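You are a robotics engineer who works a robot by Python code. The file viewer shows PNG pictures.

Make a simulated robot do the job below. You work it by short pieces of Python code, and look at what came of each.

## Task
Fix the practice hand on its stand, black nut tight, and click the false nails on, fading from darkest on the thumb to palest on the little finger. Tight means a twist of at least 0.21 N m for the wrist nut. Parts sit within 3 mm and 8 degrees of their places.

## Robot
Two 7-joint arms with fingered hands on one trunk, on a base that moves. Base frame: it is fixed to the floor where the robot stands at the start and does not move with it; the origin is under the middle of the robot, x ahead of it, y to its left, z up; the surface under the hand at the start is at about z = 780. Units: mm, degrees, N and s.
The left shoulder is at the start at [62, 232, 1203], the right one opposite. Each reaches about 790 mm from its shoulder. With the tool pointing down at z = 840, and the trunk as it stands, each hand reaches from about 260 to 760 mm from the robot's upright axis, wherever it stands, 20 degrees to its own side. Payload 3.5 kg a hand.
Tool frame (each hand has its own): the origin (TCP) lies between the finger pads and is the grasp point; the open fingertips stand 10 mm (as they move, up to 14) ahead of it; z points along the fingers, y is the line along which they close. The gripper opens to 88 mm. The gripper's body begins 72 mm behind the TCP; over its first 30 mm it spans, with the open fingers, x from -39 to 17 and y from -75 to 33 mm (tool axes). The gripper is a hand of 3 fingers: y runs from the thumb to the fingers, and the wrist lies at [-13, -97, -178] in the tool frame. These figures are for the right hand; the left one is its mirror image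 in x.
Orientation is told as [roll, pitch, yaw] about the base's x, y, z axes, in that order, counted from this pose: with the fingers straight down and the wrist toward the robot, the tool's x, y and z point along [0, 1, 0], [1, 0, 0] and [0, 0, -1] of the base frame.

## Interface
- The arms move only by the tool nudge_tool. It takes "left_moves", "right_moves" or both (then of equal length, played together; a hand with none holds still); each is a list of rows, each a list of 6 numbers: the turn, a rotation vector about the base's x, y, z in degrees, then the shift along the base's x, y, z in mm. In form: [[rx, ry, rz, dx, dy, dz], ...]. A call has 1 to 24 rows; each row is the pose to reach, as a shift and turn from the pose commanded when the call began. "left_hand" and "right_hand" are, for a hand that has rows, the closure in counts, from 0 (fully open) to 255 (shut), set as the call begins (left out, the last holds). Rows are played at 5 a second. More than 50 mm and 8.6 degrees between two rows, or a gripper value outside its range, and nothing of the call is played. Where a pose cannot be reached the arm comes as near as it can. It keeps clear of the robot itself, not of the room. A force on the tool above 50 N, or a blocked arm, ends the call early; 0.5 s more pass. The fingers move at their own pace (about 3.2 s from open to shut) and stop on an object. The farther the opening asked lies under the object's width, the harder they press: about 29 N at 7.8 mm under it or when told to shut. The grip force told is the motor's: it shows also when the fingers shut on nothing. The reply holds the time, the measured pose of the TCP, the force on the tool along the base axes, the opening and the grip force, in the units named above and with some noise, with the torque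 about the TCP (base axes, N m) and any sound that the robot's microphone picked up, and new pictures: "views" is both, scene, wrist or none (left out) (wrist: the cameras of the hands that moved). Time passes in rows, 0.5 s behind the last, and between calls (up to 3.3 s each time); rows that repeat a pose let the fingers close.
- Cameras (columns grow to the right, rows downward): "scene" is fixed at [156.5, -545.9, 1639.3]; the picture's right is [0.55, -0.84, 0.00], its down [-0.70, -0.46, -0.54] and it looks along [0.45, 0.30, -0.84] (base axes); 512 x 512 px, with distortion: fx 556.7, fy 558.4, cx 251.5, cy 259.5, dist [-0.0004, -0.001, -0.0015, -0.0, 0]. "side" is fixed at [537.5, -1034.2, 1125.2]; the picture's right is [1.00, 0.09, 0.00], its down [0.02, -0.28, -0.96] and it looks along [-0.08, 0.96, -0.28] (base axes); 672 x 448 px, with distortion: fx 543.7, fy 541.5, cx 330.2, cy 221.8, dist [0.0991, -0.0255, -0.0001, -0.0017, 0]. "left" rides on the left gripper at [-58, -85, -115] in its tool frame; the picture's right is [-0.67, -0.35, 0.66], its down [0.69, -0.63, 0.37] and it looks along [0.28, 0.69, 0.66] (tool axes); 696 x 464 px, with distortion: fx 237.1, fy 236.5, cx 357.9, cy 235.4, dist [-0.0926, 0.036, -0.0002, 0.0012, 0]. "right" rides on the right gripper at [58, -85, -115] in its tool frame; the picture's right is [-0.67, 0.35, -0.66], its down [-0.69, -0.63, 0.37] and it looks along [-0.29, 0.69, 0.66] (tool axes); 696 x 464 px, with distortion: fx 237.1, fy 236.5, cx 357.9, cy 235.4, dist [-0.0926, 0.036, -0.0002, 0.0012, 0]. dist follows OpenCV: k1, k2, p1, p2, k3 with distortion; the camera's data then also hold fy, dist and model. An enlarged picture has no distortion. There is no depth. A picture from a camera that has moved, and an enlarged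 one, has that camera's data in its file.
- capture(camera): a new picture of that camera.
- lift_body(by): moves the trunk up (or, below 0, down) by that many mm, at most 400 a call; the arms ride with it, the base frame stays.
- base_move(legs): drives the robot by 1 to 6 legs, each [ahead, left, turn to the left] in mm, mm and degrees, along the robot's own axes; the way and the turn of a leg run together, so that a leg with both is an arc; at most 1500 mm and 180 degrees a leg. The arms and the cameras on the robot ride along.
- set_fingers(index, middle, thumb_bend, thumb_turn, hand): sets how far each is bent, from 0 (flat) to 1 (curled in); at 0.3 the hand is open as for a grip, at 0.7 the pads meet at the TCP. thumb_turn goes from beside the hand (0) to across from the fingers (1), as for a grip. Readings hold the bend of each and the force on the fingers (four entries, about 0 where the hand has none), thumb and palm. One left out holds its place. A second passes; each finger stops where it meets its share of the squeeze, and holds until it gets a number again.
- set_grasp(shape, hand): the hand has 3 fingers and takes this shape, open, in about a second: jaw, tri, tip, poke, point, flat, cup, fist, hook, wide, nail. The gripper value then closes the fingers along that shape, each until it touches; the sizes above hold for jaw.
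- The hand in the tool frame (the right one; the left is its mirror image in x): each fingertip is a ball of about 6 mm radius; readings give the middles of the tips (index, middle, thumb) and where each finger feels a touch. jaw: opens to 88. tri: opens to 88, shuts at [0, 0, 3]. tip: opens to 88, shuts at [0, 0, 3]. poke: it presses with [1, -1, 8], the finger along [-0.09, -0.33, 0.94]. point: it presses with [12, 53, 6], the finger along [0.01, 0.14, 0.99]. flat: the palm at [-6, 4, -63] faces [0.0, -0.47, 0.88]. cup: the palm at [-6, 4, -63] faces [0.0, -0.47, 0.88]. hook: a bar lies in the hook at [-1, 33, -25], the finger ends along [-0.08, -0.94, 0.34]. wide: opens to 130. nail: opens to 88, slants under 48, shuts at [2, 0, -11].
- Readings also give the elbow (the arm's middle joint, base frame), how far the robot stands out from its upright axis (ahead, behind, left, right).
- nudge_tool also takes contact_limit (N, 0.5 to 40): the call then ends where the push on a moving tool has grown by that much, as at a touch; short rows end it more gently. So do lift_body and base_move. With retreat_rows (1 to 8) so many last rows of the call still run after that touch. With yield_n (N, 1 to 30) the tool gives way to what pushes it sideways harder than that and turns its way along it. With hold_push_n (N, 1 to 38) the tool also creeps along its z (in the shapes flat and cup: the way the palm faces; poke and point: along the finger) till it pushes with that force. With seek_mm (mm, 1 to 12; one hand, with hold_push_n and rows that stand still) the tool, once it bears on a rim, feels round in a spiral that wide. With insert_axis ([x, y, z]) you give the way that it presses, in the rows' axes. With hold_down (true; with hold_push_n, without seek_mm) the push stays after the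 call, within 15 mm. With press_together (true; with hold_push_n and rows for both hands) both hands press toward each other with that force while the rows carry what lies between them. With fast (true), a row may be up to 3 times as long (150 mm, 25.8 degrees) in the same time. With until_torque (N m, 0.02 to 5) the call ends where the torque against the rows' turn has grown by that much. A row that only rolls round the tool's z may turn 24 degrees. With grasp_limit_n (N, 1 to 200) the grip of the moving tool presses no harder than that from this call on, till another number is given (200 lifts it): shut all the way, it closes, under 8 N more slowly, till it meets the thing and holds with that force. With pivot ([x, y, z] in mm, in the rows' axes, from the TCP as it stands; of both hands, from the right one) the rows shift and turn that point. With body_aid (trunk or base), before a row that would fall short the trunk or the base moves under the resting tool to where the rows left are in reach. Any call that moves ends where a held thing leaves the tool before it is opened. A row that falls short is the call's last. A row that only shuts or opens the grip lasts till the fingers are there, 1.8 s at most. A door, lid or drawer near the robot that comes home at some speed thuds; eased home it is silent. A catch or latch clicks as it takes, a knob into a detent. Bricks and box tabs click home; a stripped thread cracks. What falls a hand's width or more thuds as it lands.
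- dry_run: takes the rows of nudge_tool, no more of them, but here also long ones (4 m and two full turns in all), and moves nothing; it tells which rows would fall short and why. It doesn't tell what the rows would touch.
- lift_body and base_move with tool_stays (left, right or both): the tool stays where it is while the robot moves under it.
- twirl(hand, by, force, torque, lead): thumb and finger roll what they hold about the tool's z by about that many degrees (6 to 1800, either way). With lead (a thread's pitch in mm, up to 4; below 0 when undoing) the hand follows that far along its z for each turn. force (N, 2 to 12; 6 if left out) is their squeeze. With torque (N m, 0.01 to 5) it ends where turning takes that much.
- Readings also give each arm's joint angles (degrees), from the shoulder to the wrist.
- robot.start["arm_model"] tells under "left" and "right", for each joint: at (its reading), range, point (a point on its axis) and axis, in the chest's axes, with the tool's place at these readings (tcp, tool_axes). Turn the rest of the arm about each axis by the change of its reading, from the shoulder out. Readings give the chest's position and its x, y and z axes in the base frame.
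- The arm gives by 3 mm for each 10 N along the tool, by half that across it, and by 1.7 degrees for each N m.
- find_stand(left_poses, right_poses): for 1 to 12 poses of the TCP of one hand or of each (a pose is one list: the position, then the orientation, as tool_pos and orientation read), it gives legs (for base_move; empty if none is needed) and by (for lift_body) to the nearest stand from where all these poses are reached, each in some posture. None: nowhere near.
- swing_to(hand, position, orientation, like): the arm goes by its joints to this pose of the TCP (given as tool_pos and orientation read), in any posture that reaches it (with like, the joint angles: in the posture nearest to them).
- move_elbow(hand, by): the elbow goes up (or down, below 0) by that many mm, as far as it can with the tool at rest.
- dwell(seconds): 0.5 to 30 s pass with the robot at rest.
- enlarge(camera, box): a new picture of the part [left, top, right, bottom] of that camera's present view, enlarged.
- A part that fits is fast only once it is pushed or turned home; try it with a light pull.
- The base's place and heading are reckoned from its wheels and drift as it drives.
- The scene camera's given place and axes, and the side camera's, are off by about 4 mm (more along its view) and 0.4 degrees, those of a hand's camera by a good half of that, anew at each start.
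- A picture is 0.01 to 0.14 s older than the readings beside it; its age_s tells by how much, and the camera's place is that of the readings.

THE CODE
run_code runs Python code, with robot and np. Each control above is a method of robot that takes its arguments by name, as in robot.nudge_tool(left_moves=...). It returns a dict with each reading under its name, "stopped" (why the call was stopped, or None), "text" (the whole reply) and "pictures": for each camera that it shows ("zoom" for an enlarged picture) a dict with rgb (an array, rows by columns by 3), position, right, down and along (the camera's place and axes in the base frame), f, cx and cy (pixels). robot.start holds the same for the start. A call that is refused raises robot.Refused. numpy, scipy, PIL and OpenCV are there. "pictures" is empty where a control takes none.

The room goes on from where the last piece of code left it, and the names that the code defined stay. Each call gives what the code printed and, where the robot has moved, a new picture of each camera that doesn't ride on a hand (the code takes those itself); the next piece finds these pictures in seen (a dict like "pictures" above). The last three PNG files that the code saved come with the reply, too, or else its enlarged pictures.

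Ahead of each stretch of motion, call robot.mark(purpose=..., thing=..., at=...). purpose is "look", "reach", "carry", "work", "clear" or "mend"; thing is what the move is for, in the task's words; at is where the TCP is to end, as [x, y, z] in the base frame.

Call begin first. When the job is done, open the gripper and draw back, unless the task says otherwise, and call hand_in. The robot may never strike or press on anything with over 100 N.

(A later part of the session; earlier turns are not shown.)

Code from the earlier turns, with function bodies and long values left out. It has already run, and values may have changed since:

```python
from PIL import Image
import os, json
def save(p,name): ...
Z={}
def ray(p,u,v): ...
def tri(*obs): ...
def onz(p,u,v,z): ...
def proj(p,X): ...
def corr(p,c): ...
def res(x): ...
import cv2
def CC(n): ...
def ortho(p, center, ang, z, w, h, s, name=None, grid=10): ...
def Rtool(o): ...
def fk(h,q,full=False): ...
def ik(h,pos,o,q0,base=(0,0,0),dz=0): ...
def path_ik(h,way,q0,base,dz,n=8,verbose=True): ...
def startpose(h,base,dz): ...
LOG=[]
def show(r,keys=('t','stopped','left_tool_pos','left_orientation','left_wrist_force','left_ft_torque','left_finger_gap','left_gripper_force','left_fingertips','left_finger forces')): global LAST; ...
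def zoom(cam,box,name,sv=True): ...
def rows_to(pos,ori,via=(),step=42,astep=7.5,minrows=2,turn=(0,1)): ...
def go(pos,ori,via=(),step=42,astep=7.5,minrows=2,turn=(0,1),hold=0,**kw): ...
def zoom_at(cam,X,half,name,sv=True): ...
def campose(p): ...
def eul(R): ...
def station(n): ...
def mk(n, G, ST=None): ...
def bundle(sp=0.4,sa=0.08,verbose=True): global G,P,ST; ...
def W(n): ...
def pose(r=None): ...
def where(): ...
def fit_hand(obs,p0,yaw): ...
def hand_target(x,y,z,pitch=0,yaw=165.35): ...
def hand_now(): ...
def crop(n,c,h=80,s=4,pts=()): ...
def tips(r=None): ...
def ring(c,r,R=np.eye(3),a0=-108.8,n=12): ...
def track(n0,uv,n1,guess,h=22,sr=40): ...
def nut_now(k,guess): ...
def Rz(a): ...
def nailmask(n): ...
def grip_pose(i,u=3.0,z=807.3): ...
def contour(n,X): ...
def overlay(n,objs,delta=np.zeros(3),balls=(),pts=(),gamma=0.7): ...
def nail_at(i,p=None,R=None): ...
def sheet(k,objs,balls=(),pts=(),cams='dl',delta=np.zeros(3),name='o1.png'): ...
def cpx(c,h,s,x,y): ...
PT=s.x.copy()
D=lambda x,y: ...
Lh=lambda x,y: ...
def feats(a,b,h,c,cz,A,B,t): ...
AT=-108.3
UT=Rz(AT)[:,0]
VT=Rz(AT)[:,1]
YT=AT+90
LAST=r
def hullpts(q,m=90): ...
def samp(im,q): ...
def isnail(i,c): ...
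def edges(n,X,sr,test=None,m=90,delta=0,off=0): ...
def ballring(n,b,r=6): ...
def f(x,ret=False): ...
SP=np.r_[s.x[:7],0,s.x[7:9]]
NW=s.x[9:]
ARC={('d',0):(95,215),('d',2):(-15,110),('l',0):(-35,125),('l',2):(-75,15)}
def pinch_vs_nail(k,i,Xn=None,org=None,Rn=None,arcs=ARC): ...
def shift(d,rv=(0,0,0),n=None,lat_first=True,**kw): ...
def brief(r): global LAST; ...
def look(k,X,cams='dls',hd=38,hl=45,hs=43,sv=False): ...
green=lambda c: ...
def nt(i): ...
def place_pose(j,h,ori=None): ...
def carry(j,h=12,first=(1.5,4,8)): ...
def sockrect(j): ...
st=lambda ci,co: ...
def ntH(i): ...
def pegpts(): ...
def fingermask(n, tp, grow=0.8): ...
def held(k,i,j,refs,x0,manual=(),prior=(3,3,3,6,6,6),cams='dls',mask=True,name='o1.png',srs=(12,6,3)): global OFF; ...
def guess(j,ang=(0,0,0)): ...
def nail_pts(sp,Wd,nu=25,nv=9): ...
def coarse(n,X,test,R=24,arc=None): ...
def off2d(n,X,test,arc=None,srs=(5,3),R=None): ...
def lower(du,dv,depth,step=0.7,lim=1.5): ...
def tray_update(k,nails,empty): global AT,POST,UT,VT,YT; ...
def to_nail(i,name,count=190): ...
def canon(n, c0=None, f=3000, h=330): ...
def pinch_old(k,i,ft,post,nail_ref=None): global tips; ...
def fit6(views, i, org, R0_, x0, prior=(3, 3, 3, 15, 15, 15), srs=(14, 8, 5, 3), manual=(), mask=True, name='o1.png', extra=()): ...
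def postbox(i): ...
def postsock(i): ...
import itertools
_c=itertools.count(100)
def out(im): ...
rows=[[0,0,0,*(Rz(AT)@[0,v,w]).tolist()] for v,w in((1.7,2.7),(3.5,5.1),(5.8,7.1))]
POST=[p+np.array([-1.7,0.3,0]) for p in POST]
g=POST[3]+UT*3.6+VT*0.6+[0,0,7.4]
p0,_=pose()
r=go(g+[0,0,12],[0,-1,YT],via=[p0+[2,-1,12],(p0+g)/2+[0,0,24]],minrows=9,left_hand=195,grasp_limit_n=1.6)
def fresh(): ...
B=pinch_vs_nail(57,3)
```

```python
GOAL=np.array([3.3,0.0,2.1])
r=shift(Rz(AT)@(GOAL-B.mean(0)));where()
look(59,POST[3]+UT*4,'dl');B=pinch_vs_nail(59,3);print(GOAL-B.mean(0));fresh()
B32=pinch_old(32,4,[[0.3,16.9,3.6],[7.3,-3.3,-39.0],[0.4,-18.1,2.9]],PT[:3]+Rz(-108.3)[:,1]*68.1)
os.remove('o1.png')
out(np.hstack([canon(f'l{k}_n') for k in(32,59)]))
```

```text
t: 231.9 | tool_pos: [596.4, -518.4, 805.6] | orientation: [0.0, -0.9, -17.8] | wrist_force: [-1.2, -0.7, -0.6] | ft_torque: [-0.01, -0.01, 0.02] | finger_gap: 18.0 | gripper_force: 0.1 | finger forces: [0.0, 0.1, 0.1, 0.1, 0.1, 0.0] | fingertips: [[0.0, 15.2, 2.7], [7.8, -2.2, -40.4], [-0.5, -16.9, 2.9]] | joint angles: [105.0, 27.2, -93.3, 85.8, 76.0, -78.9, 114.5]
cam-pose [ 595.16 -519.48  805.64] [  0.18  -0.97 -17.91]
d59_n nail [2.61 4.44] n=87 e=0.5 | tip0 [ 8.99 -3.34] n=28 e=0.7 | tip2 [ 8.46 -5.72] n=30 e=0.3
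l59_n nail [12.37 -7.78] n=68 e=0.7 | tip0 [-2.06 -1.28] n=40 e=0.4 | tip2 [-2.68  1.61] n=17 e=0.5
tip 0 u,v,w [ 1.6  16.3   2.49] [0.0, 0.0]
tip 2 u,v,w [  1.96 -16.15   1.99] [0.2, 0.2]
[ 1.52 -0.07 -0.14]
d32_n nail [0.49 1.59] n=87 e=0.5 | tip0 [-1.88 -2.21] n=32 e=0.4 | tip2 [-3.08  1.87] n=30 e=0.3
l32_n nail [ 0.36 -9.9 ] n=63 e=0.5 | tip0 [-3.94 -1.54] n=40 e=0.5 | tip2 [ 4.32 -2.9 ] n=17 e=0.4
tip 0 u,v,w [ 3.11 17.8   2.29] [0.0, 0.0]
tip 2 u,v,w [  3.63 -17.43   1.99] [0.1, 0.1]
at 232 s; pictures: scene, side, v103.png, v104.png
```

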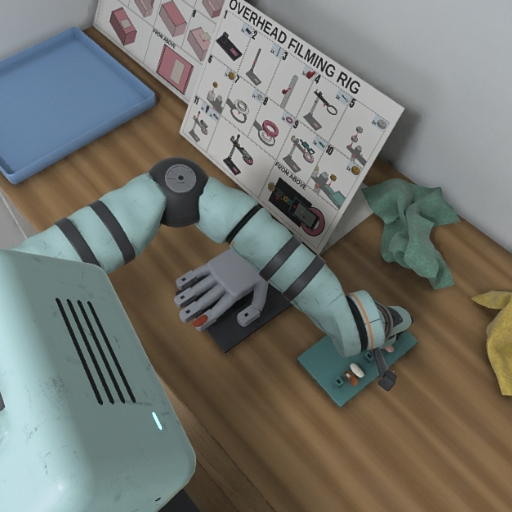

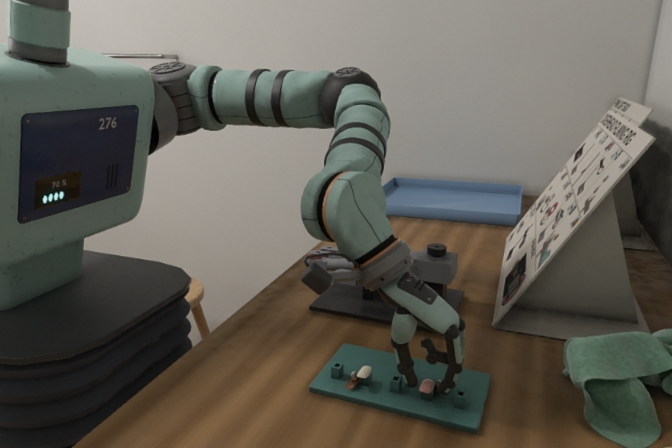

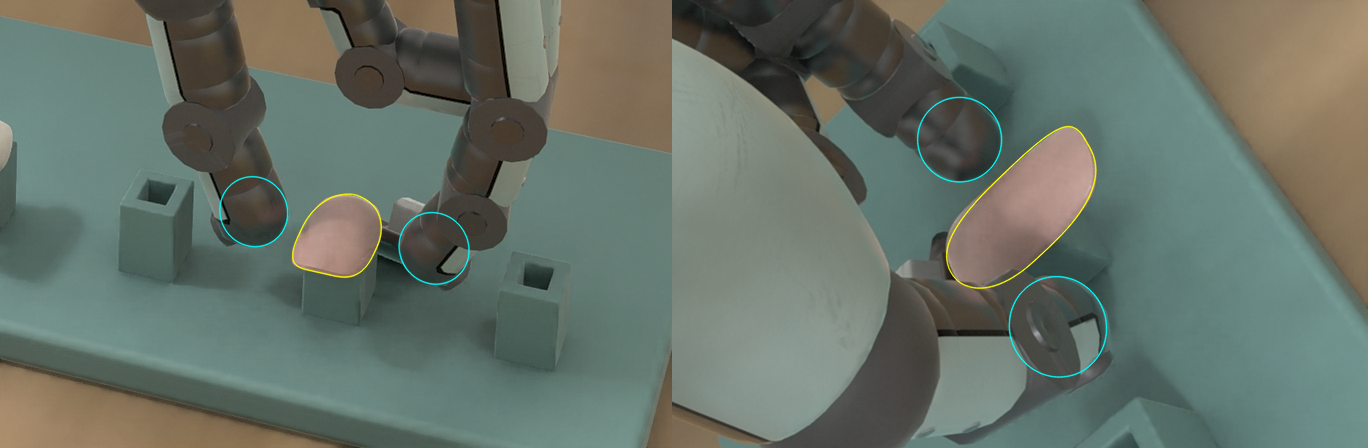

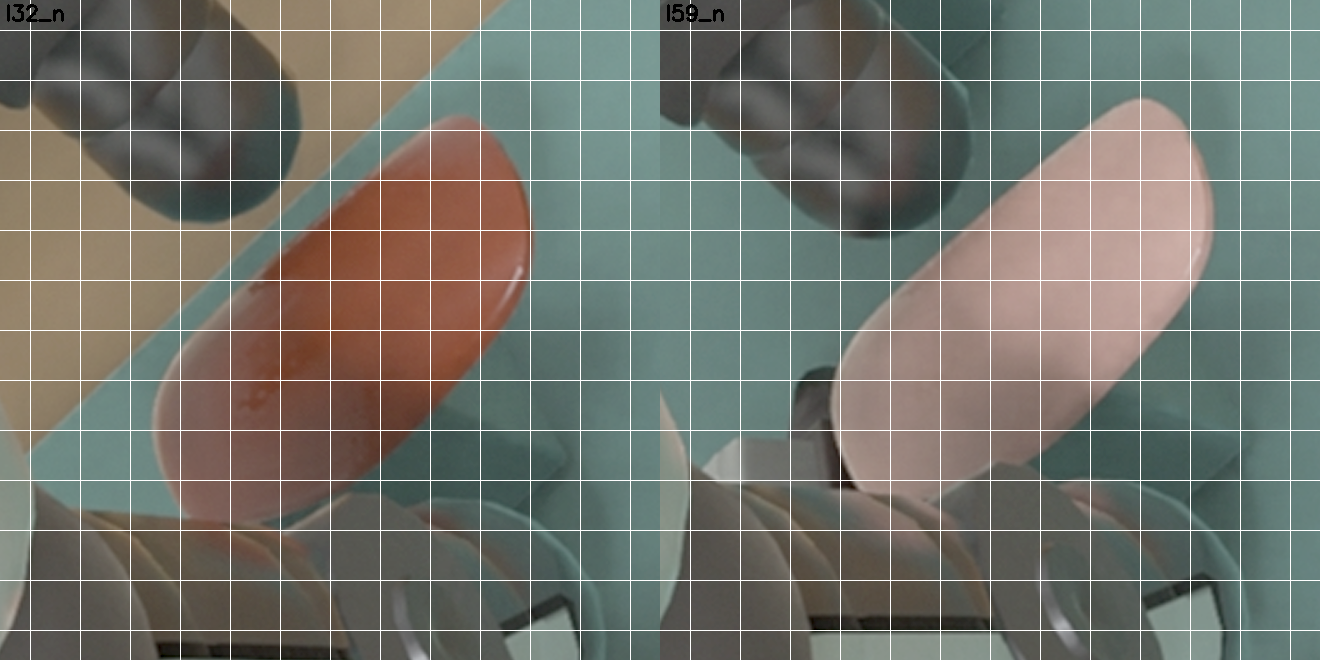

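```python
import inspect
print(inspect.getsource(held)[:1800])
look(60,POST[3]+[0,0,2],'dls',hd=30,hs=32,hl=52)
print(LAST['text'])
```

```text
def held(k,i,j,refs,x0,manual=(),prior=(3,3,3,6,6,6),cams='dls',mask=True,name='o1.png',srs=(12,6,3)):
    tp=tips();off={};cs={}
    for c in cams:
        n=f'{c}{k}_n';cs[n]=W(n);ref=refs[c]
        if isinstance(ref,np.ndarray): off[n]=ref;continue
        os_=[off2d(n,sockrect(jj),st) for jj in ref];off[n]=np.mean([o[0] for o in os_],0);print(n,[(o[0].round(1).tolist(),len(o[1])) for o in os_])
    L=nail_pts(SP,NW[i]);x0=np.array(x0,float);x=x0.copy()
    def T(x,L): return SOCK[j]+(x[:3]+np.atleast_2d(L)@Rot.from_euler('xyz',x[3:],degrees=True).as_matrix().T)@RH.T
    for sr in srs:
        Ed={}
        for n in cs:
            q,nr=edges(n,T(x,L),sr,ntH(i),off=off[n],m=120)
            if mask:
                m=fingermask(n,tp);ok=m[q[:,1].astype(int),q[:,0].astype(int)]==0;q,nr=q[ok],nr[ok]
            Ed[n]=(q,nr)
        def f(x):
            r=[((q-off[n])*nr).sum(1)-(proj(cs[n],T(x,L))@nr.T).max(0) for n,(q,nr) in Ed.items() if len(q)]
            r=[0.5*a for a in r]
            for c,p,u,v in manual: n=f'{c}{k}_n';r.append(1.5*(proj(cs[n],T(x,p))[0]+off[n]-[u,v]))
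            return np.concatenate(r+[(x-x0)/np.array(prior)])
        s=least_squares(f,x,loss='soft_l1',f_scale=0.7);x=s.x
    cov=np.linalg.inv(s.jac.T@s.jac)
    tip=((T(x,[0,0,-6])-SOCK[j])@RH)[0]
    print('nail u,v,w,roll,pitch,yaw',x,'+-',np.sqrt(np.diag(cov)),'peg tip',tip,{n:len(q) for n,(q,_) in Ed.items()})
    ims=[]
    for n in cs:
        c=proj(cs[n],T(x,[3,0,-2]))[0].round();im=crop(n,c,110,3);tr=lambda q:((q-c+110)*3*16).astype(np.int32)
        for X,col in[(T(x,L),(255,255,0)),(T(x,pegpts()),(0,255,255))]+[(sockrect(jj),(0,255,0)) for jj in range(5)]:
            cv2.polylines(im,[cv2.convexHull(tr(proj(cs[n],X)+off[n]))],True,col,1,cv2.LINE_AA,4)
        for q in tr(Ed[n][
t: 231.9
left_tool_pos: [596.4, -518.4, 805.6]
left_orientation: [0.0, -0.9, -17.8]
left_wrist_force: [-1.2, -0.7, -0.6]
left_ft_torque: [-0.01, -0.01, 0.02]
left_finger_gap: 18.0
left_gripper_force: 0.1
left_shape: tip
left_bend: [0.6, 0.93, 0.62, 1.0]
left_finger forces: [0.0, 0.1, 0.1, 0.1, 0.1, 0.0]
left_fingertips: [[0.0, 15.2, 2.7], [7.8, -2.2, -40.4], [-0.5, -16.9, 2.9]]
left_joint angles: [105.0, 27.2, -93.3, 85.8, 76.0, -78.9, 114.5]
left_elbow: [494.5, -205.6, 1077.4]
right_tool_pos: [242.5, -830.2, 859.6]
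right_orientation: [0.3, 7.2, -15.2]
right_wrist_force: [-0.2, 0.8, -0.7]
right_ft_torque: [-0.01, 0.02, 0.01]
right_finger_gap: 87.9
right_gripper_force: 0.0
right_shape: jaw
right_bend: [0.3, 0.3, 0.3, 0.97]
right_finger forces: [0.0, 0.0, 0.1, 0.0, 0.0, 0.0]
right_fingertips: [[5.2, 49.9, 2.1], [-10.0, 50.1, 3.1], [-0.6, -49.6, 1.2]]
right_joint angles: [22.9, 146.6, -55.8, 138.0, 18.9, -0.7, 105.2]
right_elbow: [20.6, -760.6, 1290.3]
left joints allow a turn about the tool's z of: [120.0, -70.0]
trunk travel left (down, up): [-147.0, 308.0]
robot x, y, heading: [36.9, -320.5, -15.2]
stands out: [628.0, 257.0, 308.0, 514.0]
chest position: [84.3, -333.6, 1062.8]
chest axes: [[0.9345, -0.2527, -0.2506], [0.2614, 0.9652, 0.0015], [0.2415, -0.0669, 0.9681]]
at 232 s; pictures: 561_zoom.png, 563_zoom.png, 565_zoom.png
```

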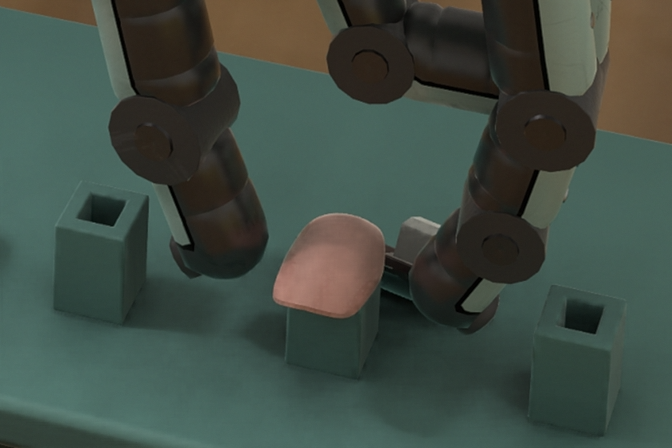

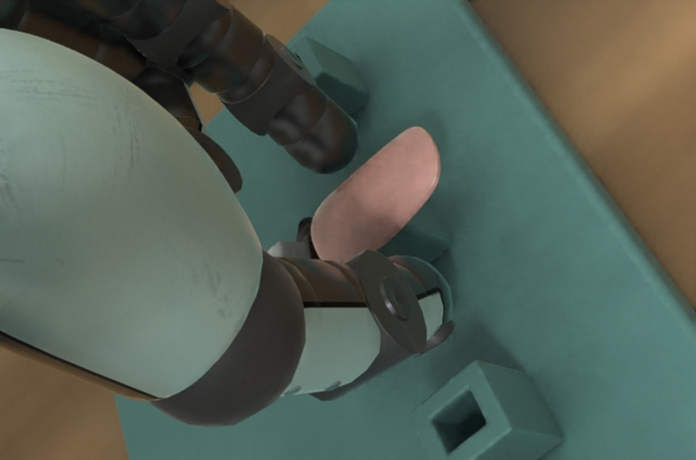

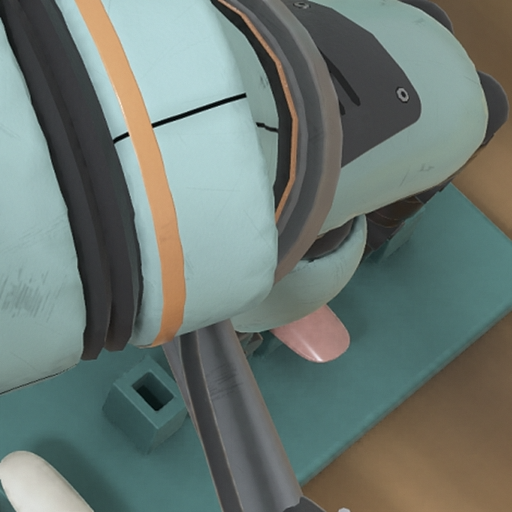

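```python
o=pinch_vs_nail(60,3);fresh();print(o.mean(0),GOAL)
print(SP, NW)
```

```text
d60_n nail [3.31 5.85] n=87 e=0.6 | tip0 [ 3.49 -8.18] n=15 e=0.8 | tip2 [10.74 -6.82] n=30 e=0.3
l60_n nail [10.37 -6.65] n=71 e=0.5 | tip0 [-1.95 -1.22] n=40 e=0.5 | tip2 [-2.34  1.28] n=17 e=0.2
tip 0 u,v,w [ 2.19 15.44  3.39] [0.2, 0.2]
tip 2 u,v,w [  2.06 -16.12   1.99] [0.3, 0.3]
[ 2.12 -0.34  2.69] [3.3 0.  2.1]
[-7.94 18.67  3.7   2.39  2.88  3.84  0.02  0.9   1.83  0.36] [14.33 12.3  15.74 13.5  13.65]
at 232 s; pictures: v105.png
```

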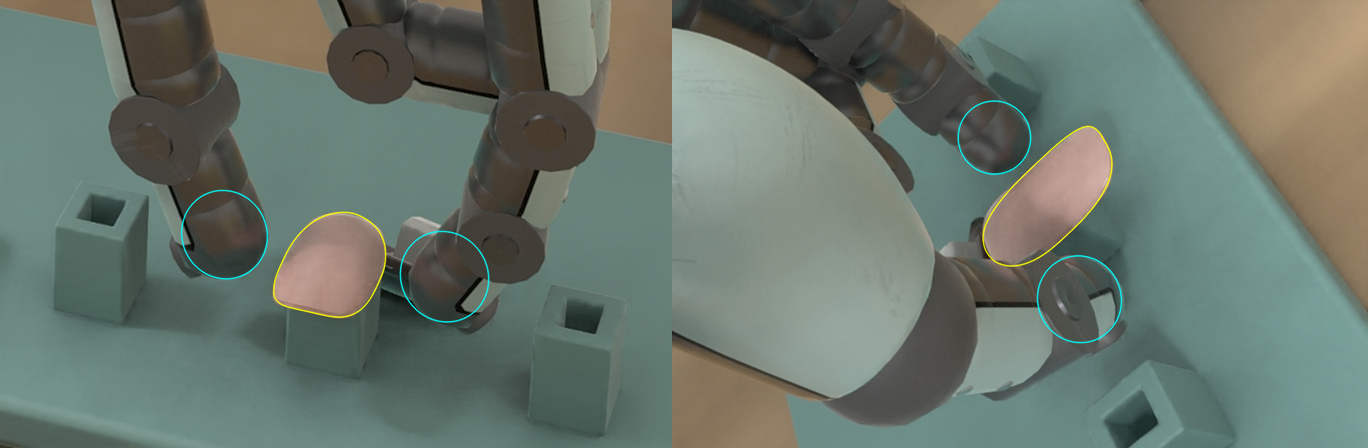

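```python
import io,contextlib
res=[]
for t in range(5):
    look(60,POST[3]+[0,0,2],'dl',hd=30,hs=32,hl=52)
    with contextlib.redirect_stdout(io.StringIO()) as b: o=pinch_vs_nail(60,3)
    print(b.getvalue().split('\n')[0]);res.append(o);print(o.round(2).tolist())
print(np.median(res,0))
out(crop('d60_n',(380,270),130,4))
print(ARC)
```

```text
d60_n nail [3.28 5.85] n=87 e=0.6 | tip0 [ 3.01 -8.39] n=16 e=0.9 | tip2 [10.72 -6.83] n=30 e=0.3
[[2.22, 15.34, 3.49], [2.06, -16.12, 1.99]]
d60_n nail [3.3  5.86] n=88 e=0.6 | tip0 [ 1.1  -9.34] n=16 e=1.0 | tip2 [10.71 -6.83] n=30 e=0.3
[[2.41, 15.09, 3.69], [2.06, -16.12, 1.99]]
d60_n nail [3.3  5.88] n=88 e=0.5 | tip0 [ 1.31 -9.1 ] n=14 e=0.5 | tip2 [10.74 -6.87] n=30 e=0.3
[[2.38, 15.18, 3.69], [2.06, -16.12, 1.99]]
d60_n nail [3.3  5.87] n=89 e=0.5 | tip0 [ 1.52 -9.03] n=16 e=1.0 | tip2 [10.67 -6.83] n=30 e=0.3
[[2.29, 15.15, 3.59], [2.06, -16.12, 1.99]]
d60_n nail [3.28 5.87] n=86 e=0.6 | tip0 [ 1.9  -8.63] n=17 e=0.7 | tip2 [10.74 -6.83] n=30 e=0.3
[[2.26, 15.25, 3.59], [2.06, -16.12, 1.99]]
[[  2.29  15.18   3.59]
 [  2.06 -16.12   1.99]]
{('d', 0): (95, 215), ('d', 2): (-15, 110), ('l', 0): (-35, 125), ('l', 2): (-90, -25)}
at 232 s; pictures: o1.png, v106.png
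```

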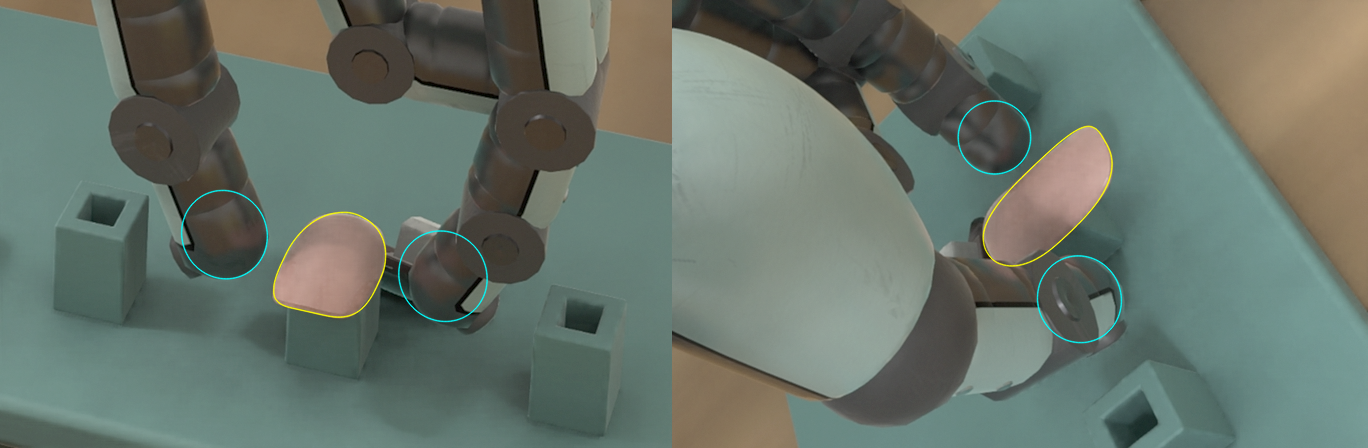

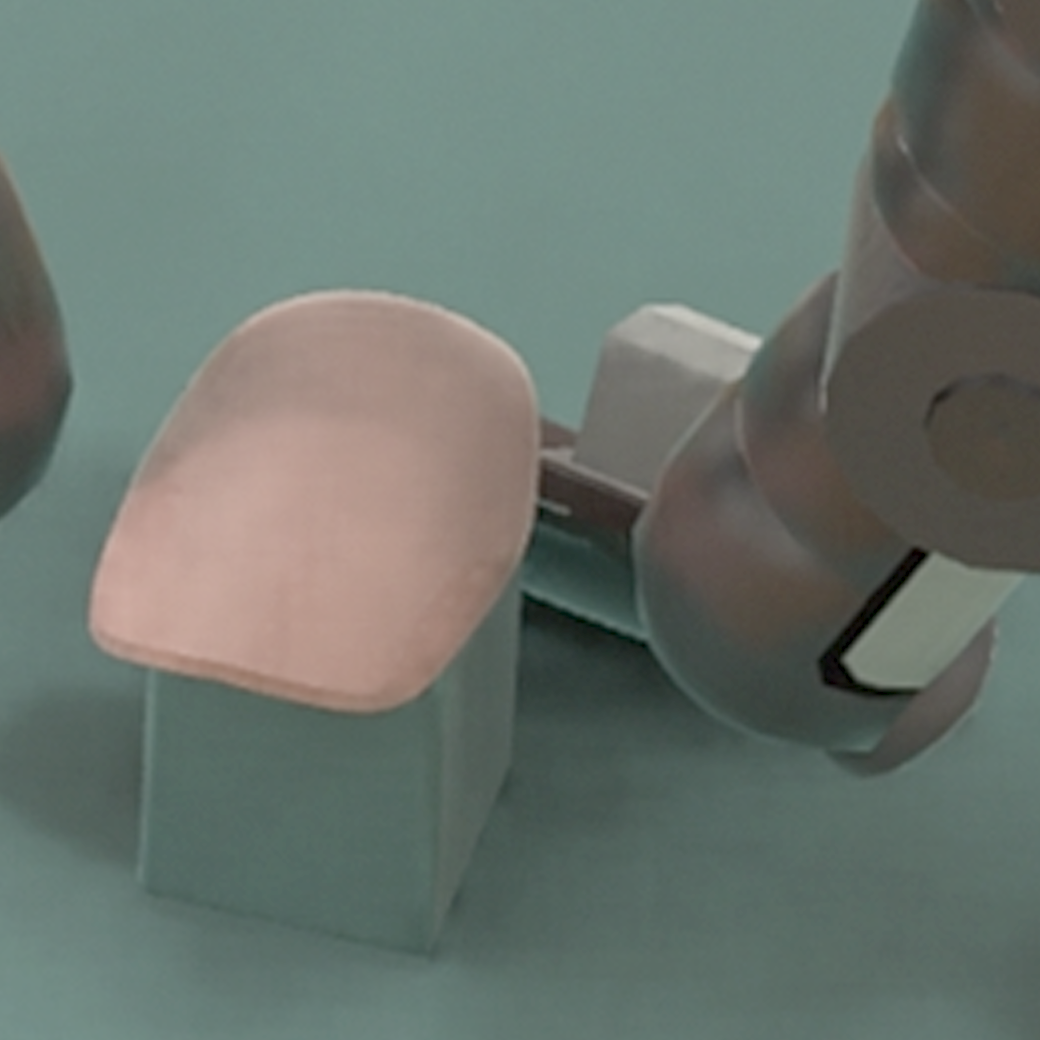

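```python
OD=off2d('d60_n',nail_at(3),nt(3))[0];OL=off2d('l60_n',nail_at(3),nt(3))[0]
p0,_=pose()
robot.mark(purpose='reach',thing='pink false nail',at=p0.round(1).tolist())
r=robot.nudge_tool(left_moves=[[0]*6],left_hand=255,grasp_limit_n=1.6);brief(r)
look(61,POST[3]+[0,0,2],'dl',hd=30,hs=32,hl=52)
x,tip=fit6({'d61_n':OD,'l61_n':OL},3,POST[3],Rz(AT),[0,0,0,0,0,0]);fresh()
out(np.hstack([overlay('d61_n',[]),overlay('l61_n',[])[:448]]))
```

```text
t: 232.9 | tool_pos: [596.3, -518.4, 805.5] | orientation: [0.0, -0.8, -17.8] | wrist_force: [-0.2, -0.8, 0.1] | mean force: [-0.18, 0.27, 0.22] | ft_torque: [0.01, 0.02, 0.01] | finger_gap: 7.6 | gripper_force: 1.6 | finger forces: [2.0, 0.0, 0.0, 0.1, 2.1, 0.0] | fingertips: [[-0.3, 10.9, 4.3], [8.3, -3.4, -41.2], [0.2, -11.5, 3.5]] | touch: [[-1.3, 7.2, 3.0], -, [-1.0, -5.6, 2.2]] | joint angles: [105.0, 27.3, -93.3, 85.8, 76.0, -78.9, 114.5]
nail [ 0.26  0.24  0.54 -4.85  0.07 -0.96] peg tip [ 0.24 -0.27 -5.44] {'d61_n': 71, 'l61_n': 64}
at 233 s; pictures: scene, side, v107.png, v108.png
```

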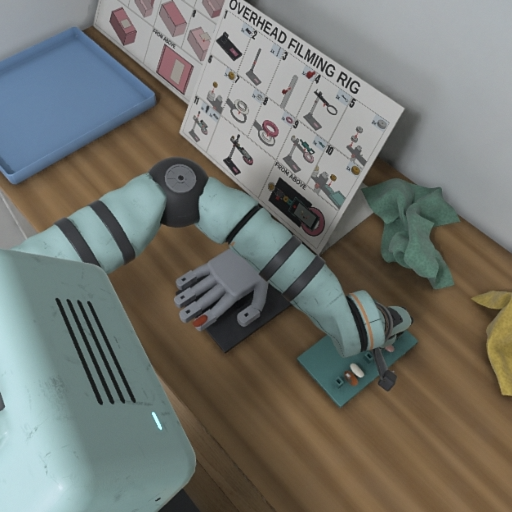

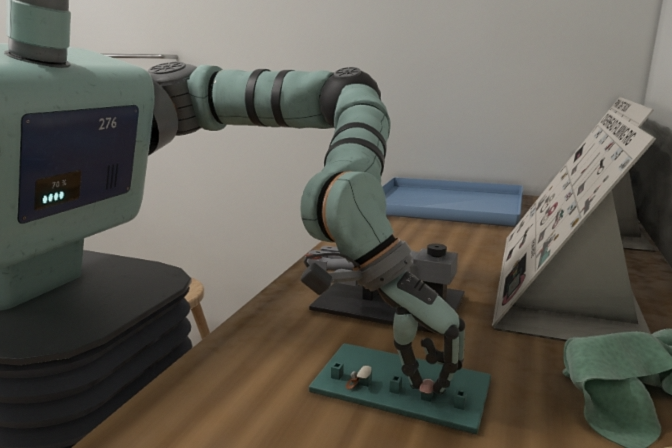

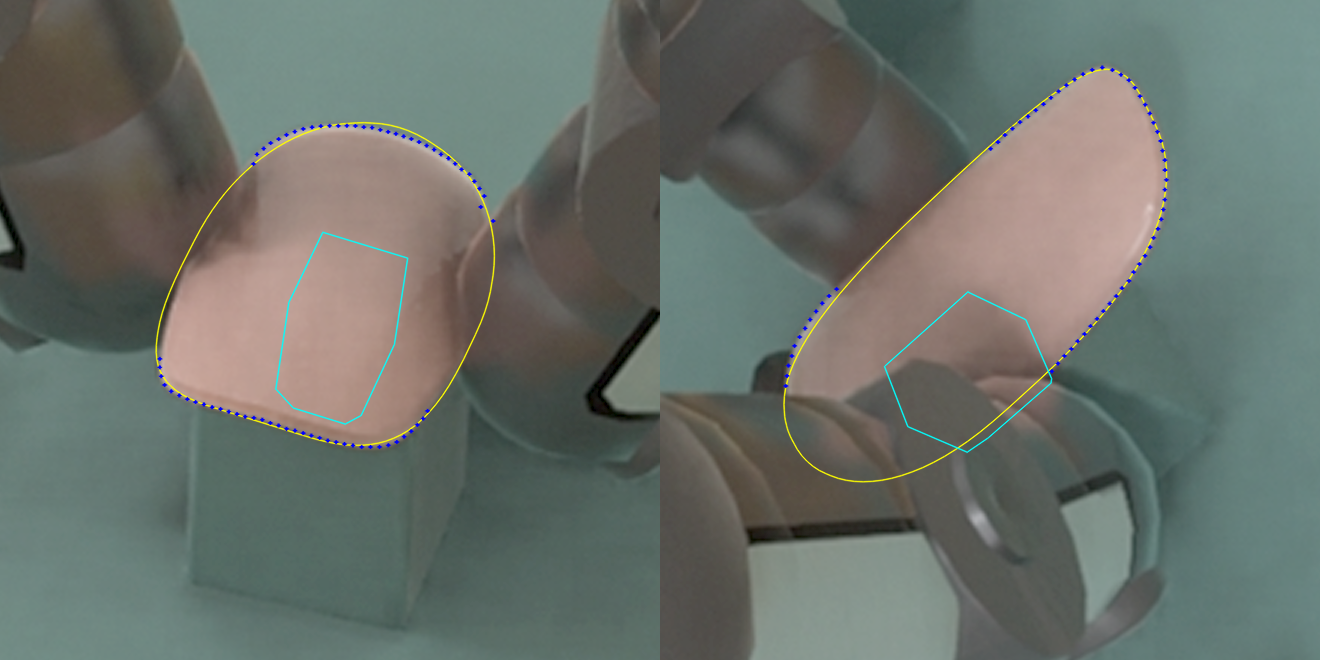

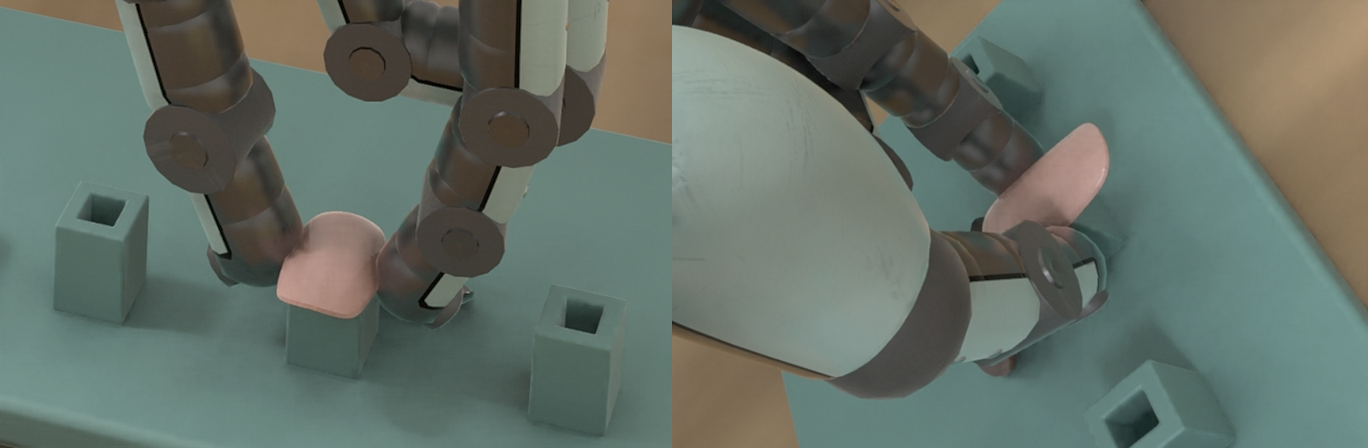

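```python
for r in LOG[-32:]:
    print(r['t'],r['left_tool_pos'],r['left_finger_gap'],r['left_gripper_force'],r['left_fingertips'][0],r['left_fingertips'][2],r.get('left_touch'))
```

```text
160.9 [628.5, -273.1, 874.5] 15.9 29.2 [-6.2, 14.6, 3.4] [0.1, -16.8, 2.3] [[-4.3, 13.0, 4.1], [3.4, 12.1, 2.4], [-0.7, -13.9, 2.6]]
166.7 [628.2, -273.3, 874.4] 16.4 28.7 [-5.8, 15.4, 3.7] [2.1, -16.5, 2.4] [[-3.5, 14.3, 4.6], [5.8, 12.2, 3.7], [1.8, -13.8, 2.6]]
168.5 [627.2, -272.4, 873.4] 15.3 29.0 [-12.2, 14.6, 3.9] [2.5, -14.8, 1.0] [[-11.0, 11.9, 4.2], [8.1, 10.5, 3.2], [0.9, -13.1, 0.8]]
172.8 [629.1, -274.0, 873.4] 16.2 29.3 [-5.0, 16.8, 4.0] [-3.2, -16.2, 2.5] [[-4.0, 13.7, 3.5], [7.4, 11.7, 3.4], [-2.4, -13.0, 1.9]]
175.6 [612.3, -312.7, 904.0] 40.9 0.0 [-6.2, 25.9, 2.5] [-0.1, -27.1, 2.2] None
178.3 [562.0, -509.7, 824.1] 22.7 0.1 [-7.0, 17.8, 3.3] [0.2, -19.0, 3.1] None
179.6 [566.3, -505.8, 808.9] 22.7 0.0 [-7.0, 17.8, 3.3] [0.2, -19.0, 3.1] None
180.8 [565.3, -506.7, 806.8] 11.6 6.8 [-7.0, 13.9, 3.4] [-0.5, -11.0, 2.3] [[-6.4, 8.8, 2.8], [5.5, 6.8, 1.4], [-1.5, -7.1, 2.3]]
182.4 [560.9, -496.5, 863.2] 0.0 9.2 [-7.0, 1.3, 3.1] [-0.5, -4.4, 3.5] None
194.2 [627.5, -529.5, 819.0] 22.9 0.0 [0.3, 16.9, 3.6] [0.4, -18.1, 2.9] None
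195.4 [629.0, -530.1, 807.1] 22.9 0.1 [0.3, 16.9, 3.6] [0.4, -18.1, 2.9] None
196.7 [628.9, -530.0, 807.2] 10.8 4.0 [-0.3, 11.3, 3.1] [0.1, -11.0, 1.8] [[-1.4, 6.7, 3.6], None, [-0.1, -7.7, 3.5]]
197.6 [629.1, -530.4, 811.2] 10.9 3.9 [-0.3, 11.3, 3.1] [0.1, -11.0, 1.8] [[-1.3, 6.6, 2.9], None, [0.1, -5.1, 3.5]]
203.0 [450.1, -255.7, 866.7] 8.6 4.0 [-1.6, 11.5, 3.2] [0.8, -10.7, 2.3] [[-1.1, 6.7, 2.8], None, [-1.3, -6.7, 2.7]]
203.7 [449.1, -259.0, 859.3] 8.7 3.8 [-1.6, 11.5, 3.2] [0.2, -9.9, 3.4] [[-1.1, 6.9, 2.8], None, [-0.5, -6.7, 3.3]]
204.3 [448.8, -260.4, 859.7] 9.4 4.3 [-1.6, 11.5, 3.2] [-0.2, -10.7, 2.1] [[-0.8, 6.7, 3.2], None, [-0.9, -7.3, 3.2]]
206.5 [450.2, -259.4, 854.1] 10.2 3.6 [-1.6, 11.5, 3.2] [-1.2, -11.1, 1.7] [[-0.5, 6.9, 4.3], None, [-1.1, -7.0, 4.7]]
208.4 [452.0, -261.5, 866.5] 16.6 0.0 [0.2, 13.9, 4.1] [0.1, -14.5, 1.6] None
211.8 [451.6, -260.7, 858.7] 0.0 3.7 [-1.6, 3.0, 3.1] [-0.1, -6.4, 2.0] None
216.7 [501.5, -488.0, 817.0] 22.0 0.0 [0.2, 16.4, 2.8] [0.0, -17.4, 2.2] None
217.8 [499.5, -487.4, 805.8] 22.0 0.1 [0.2, 16.4, 2.8] [0.0, -17.4, 2.2] None
219.1 [499.4, -487.1, 805.7] 8.9 3.7 [-0.2, 11.5, 3.6] [-0.2, -11.8, 2.6] [[-1.4, 7.5, 4.3], None, [0.1, -6.5, 3.4]]
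220.8 [498.6, -487.4, 826.5] 0.0 3.9 [-0.5, 4.7, 4.1] [0.0, -5.9, 3.0] None
223.2 [498.2, -486.9, 806.0] 21.6 0.1 [0.4, 15.9, 2.8] [0.5, -18.1, 2.1] None
223.8 [497.7, -488.7, 805.6] 21.6 0.0 [0.4, 15.9, 2.8] [0.5, -18.1, 2.1] None
225.1 [497.6, -488.6, 805.7] 9.0 4.0 [-1.7, 9.4, 3.1] [-0.3, -12.2, 2.9] [[-1.1, 5.9, 0.7], None, [-0.9, -6.9, 2.3]]
226.2 [498.4, -487.7, 810.3] 6.6 4.0 [-1.3, 9.1, 4.2] [0.1, -11.0, 2.2] [[-1.9, 4.8, 0.4], None, [-1.3, -7.0, 1.3]]
226.9 [497.4, -486.2, 809.7] 9.8 0.1 [-0.5, 11.3, 3.2] [0.0, -13.2, 3.0] [[-1.6, 6.6, 7.0], None, None]
228.5 [505.3, -489.5, 815.6] 11.0 0.1 [0.1, 12.4, 3.3] [0.0, -13.2, 3.0] None
230.7 [593.1, -522.1, 820.4] 18.0 0.1 [0.0, 15.2, 2.7] [-0.5, -16.9, 2.9] None
231.9 [596.4, -518.4, 805.6] 18.0 0.1 [0.0, 15.2, 2.7] [-0.5, -16.9, 2.9] None
232.9 [596.3, -518.4, 805.5] 7.6 1.6 [-0.3, 10.9, 4.3] [0.2, -11.5, 3.5] [[-1.3, 7.2, 3.0], None, [-1.0, -5.6, 2.2]]
at 233 s; pictures: none, as the robot has not moved
```

```python
t,o=place_pose(3,0)
robot.mark(purpose='carry',thing='pink false nail',at=t.round(1).tolist())
pa,_=pose()
r=robot.nudge_tool(left_moves=[[0,0,0,0,0,1.5],[0,0,0,0,0,3.5]]);brief(r);pb,_=where();print((pb-pa)@Rz(AT))
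look(62,POST[3]+[0,0,2],'dl',hd=30,hs=32,hl=52)
x,tip=fit6({'d62_n':OD,'l62_n':OL},3,POST[3],Rz(AT),np.r_[(pb-pa)@Rz(AT)+[0.26,0.24,0.5],-4,0,-1]);fresh()
out(np.hstack([overlay('d62_n',[]),overlay('l62_n',[])[:448]]))
```

```text
t: 233.7 | tool_pos: [596.5, -517.2, 809.5] | orientation: [0.0, -0.8, -17.8] | wrist_force: [-0.8, -0.1, 0.0] | ft_torque: [0.04, 0.03, 0.0] | finger_gap: 8.1 | gripper_force: 2.1 | finger forces: [2.1, 0.0, 0.1, 0.1, 2.1, 0.0] | fingertips: [[-0.3, 10.9, 4.3], [8.5, -3.1, -42.2], [0.0, -11.2, 1.7]] | touch: [[-0.7, 7.6, 2.9], -, [-0.4, -5.9, 0.6]] | joint angles: [105.3, 27.7, -93.1, 86.2, 76.5, -79.2, 114.4]
cam-pose [ 597.38 -517.03  810.94] [  0.25  -1.05 -17.75]
[-3.03  1.51  5.43]
nail [-4.6   2.53  5.04 -5.55  7.22  9.55] peg tip [-5.25  1.83 -0.89] {'d62_n': 17, 'l62_n': 60}
at 234 s; pictures: scene, side, v109.png, v110.png
```

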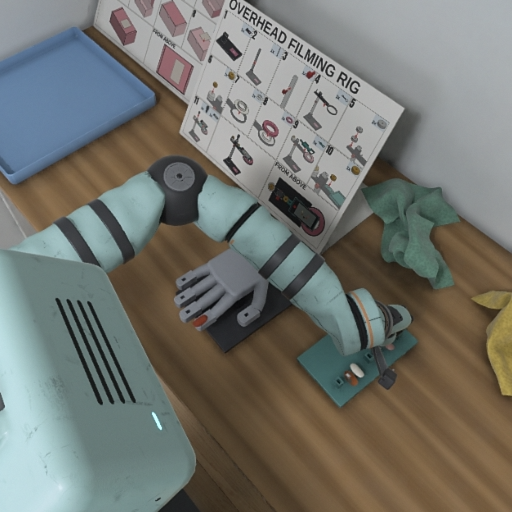

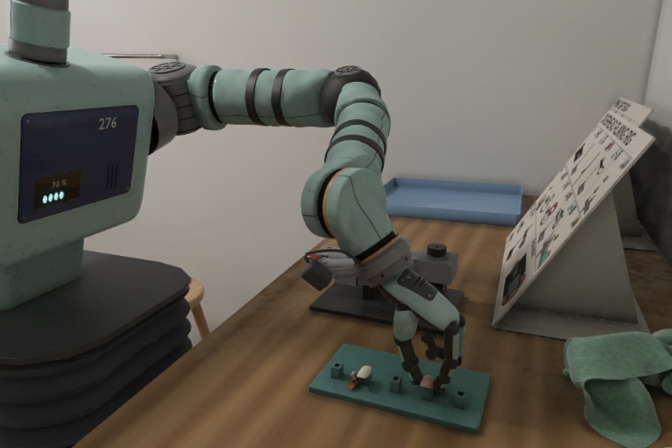

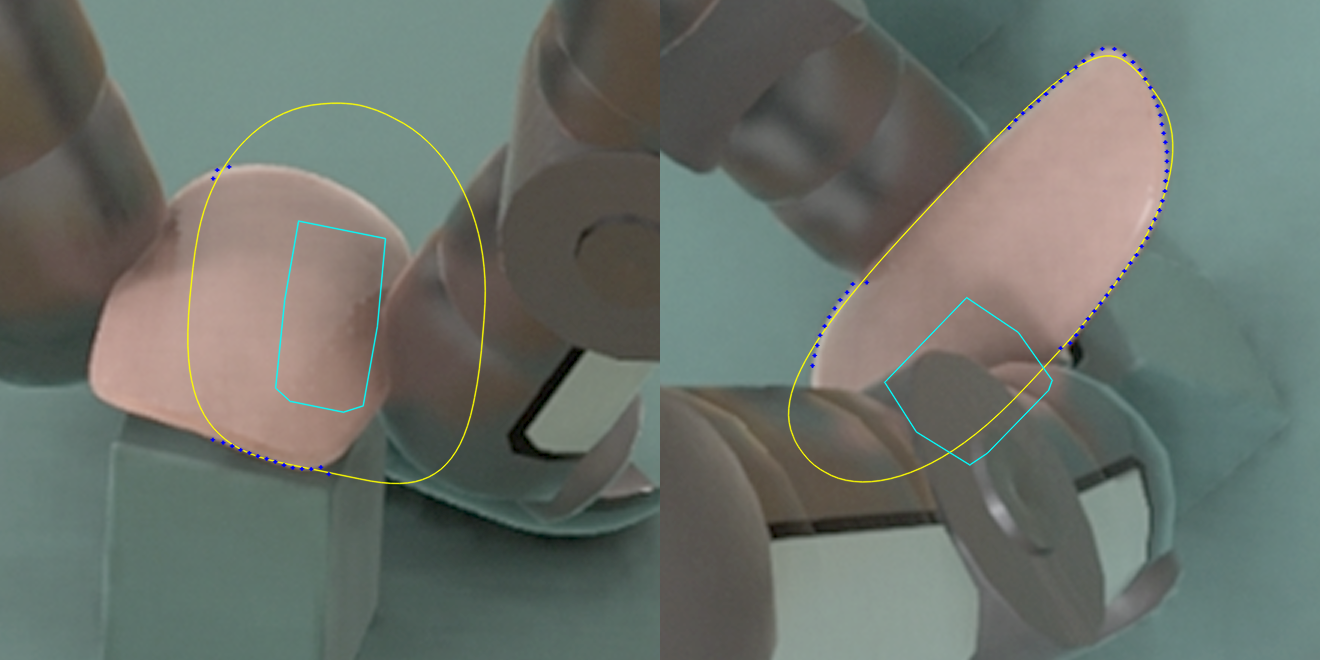

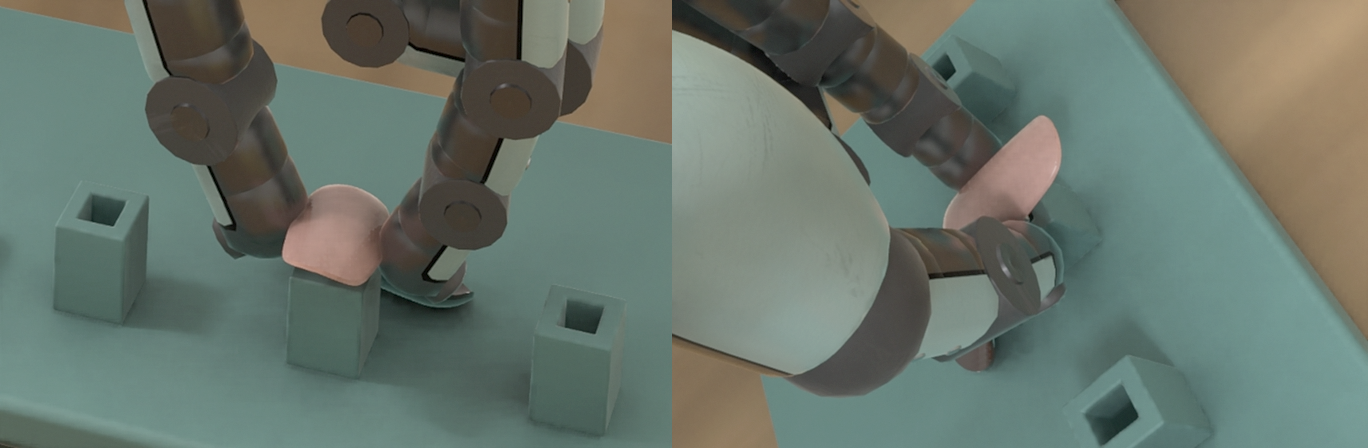

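```python
for k in (60,61,62):
    X=POST[4]+np.array([[3.6,2.5,0],[3.6,-2.5,0],[-3.6,-2.5,0],[-3.6,2.5,0]])@Rz(AT).T
    o,q,e=off2d(f'l{k}_n',X,lambda ci,co:(ci.mean(-1)<0.9*co.mean(-1))&green(co),R=30);print(k,o,len(q),e)
    if k==60:o60=o
OL2=OL+o-o60
x,tip=fit6({'d62_n':OD,'l62_n':OL2},3,POST[3],Rz(AT),[0,0.7,4.3,-10,0,-1],prior=(3,3,3,25,25,25));fresh()
x,tip=fit6({'d62_n':OD},3,POST[3],Rz(AT),[0,0.7,4.3,-10,0,-1],prior=(1,3,3,25,25,25));fresh()
```

```text
60 [ 7.74 -8.8 ] 20 0.3227072400102019
61 [ 8.26 -8.07] 31 0.26184247884897616
62 [-8.97 -9.06] 45 0.3532038840632481
nail [-0.48  0.47  4.75 -9.43 -3.38  0.22] peg tip [-0.12 -0.51 -1.15] {'d62_n': 75, 'l62_n': 64}
nail [-0.05  0.22  4.87 -9.72 -3.45  0.21] peg tip [ 0.31 -0.79 -1.03] {'d62_n': 80}
at 234 s; pictures: v111.png, v112.png
```

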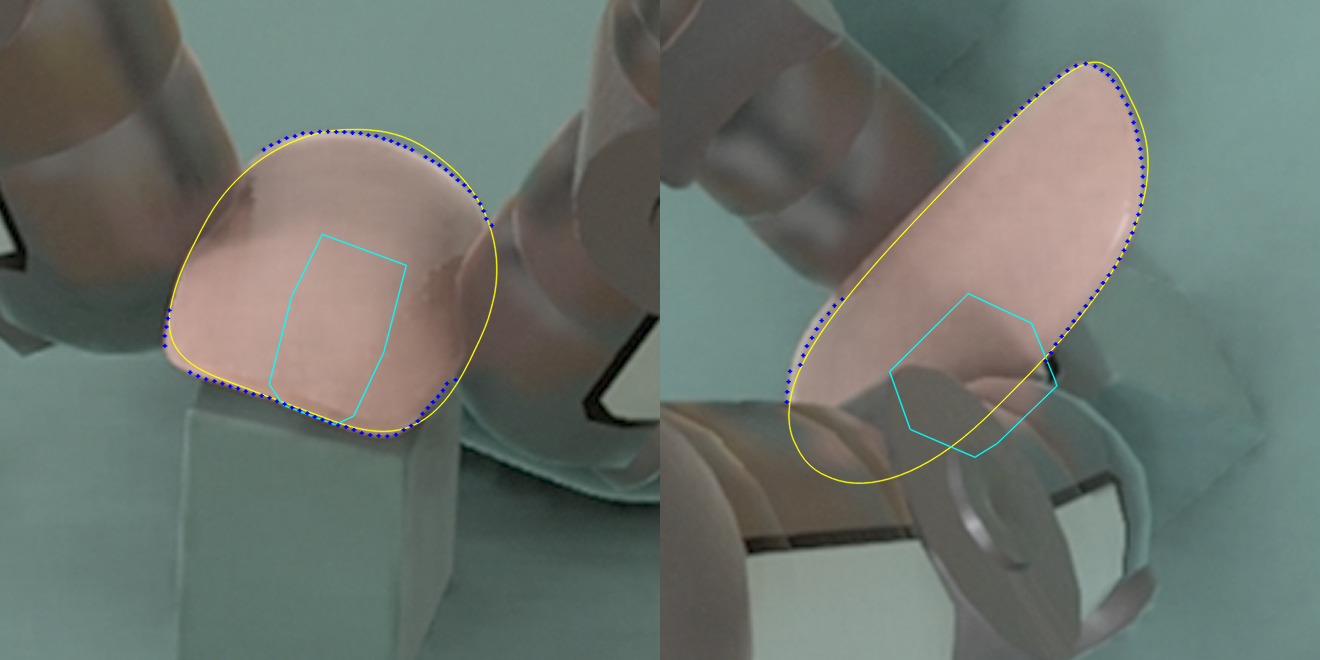

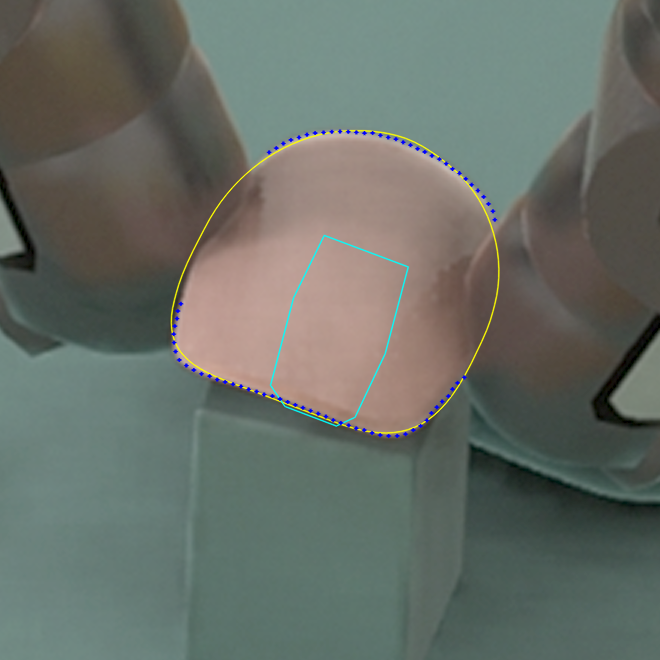

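```python
print([k for k in Z if k[0]=='d' and k[1:3].isdigit() and int(k[1:3])>=38])
ims=[]
for k in range(42,58):
    n=f'd{k}_n'
    if n in Z:
        im=crop(n,(336,235),115,2).copy();cv2.putText(im,str(k),(5,25),0,0.8,(255,255,0),2);ims.append(im)
while len(ims)%4: ims.append(ims[0]*0)
out(np.vstack([np.hstack(ims[i:i+4]) for i in range(0,len(ims),4)]))
```

```text
['d38_n', 'd39_n', 'd40_n', 'd41_t', 'd42_n', 'd43_n', 'd44_n', 'd45_n', 'd46_n', 'd47_n', 'd48_n', 'd49_n', 'd50_n', 'd51_n', 'd52_n', 'd53_n', 'd54_n', 'd55_n', 'd56_n', 'd57_n', 'd58_n', 'd59_n', 'd60_n', 'd61_n', 'd62_n']
at 234 s; pictures: v113.png
```

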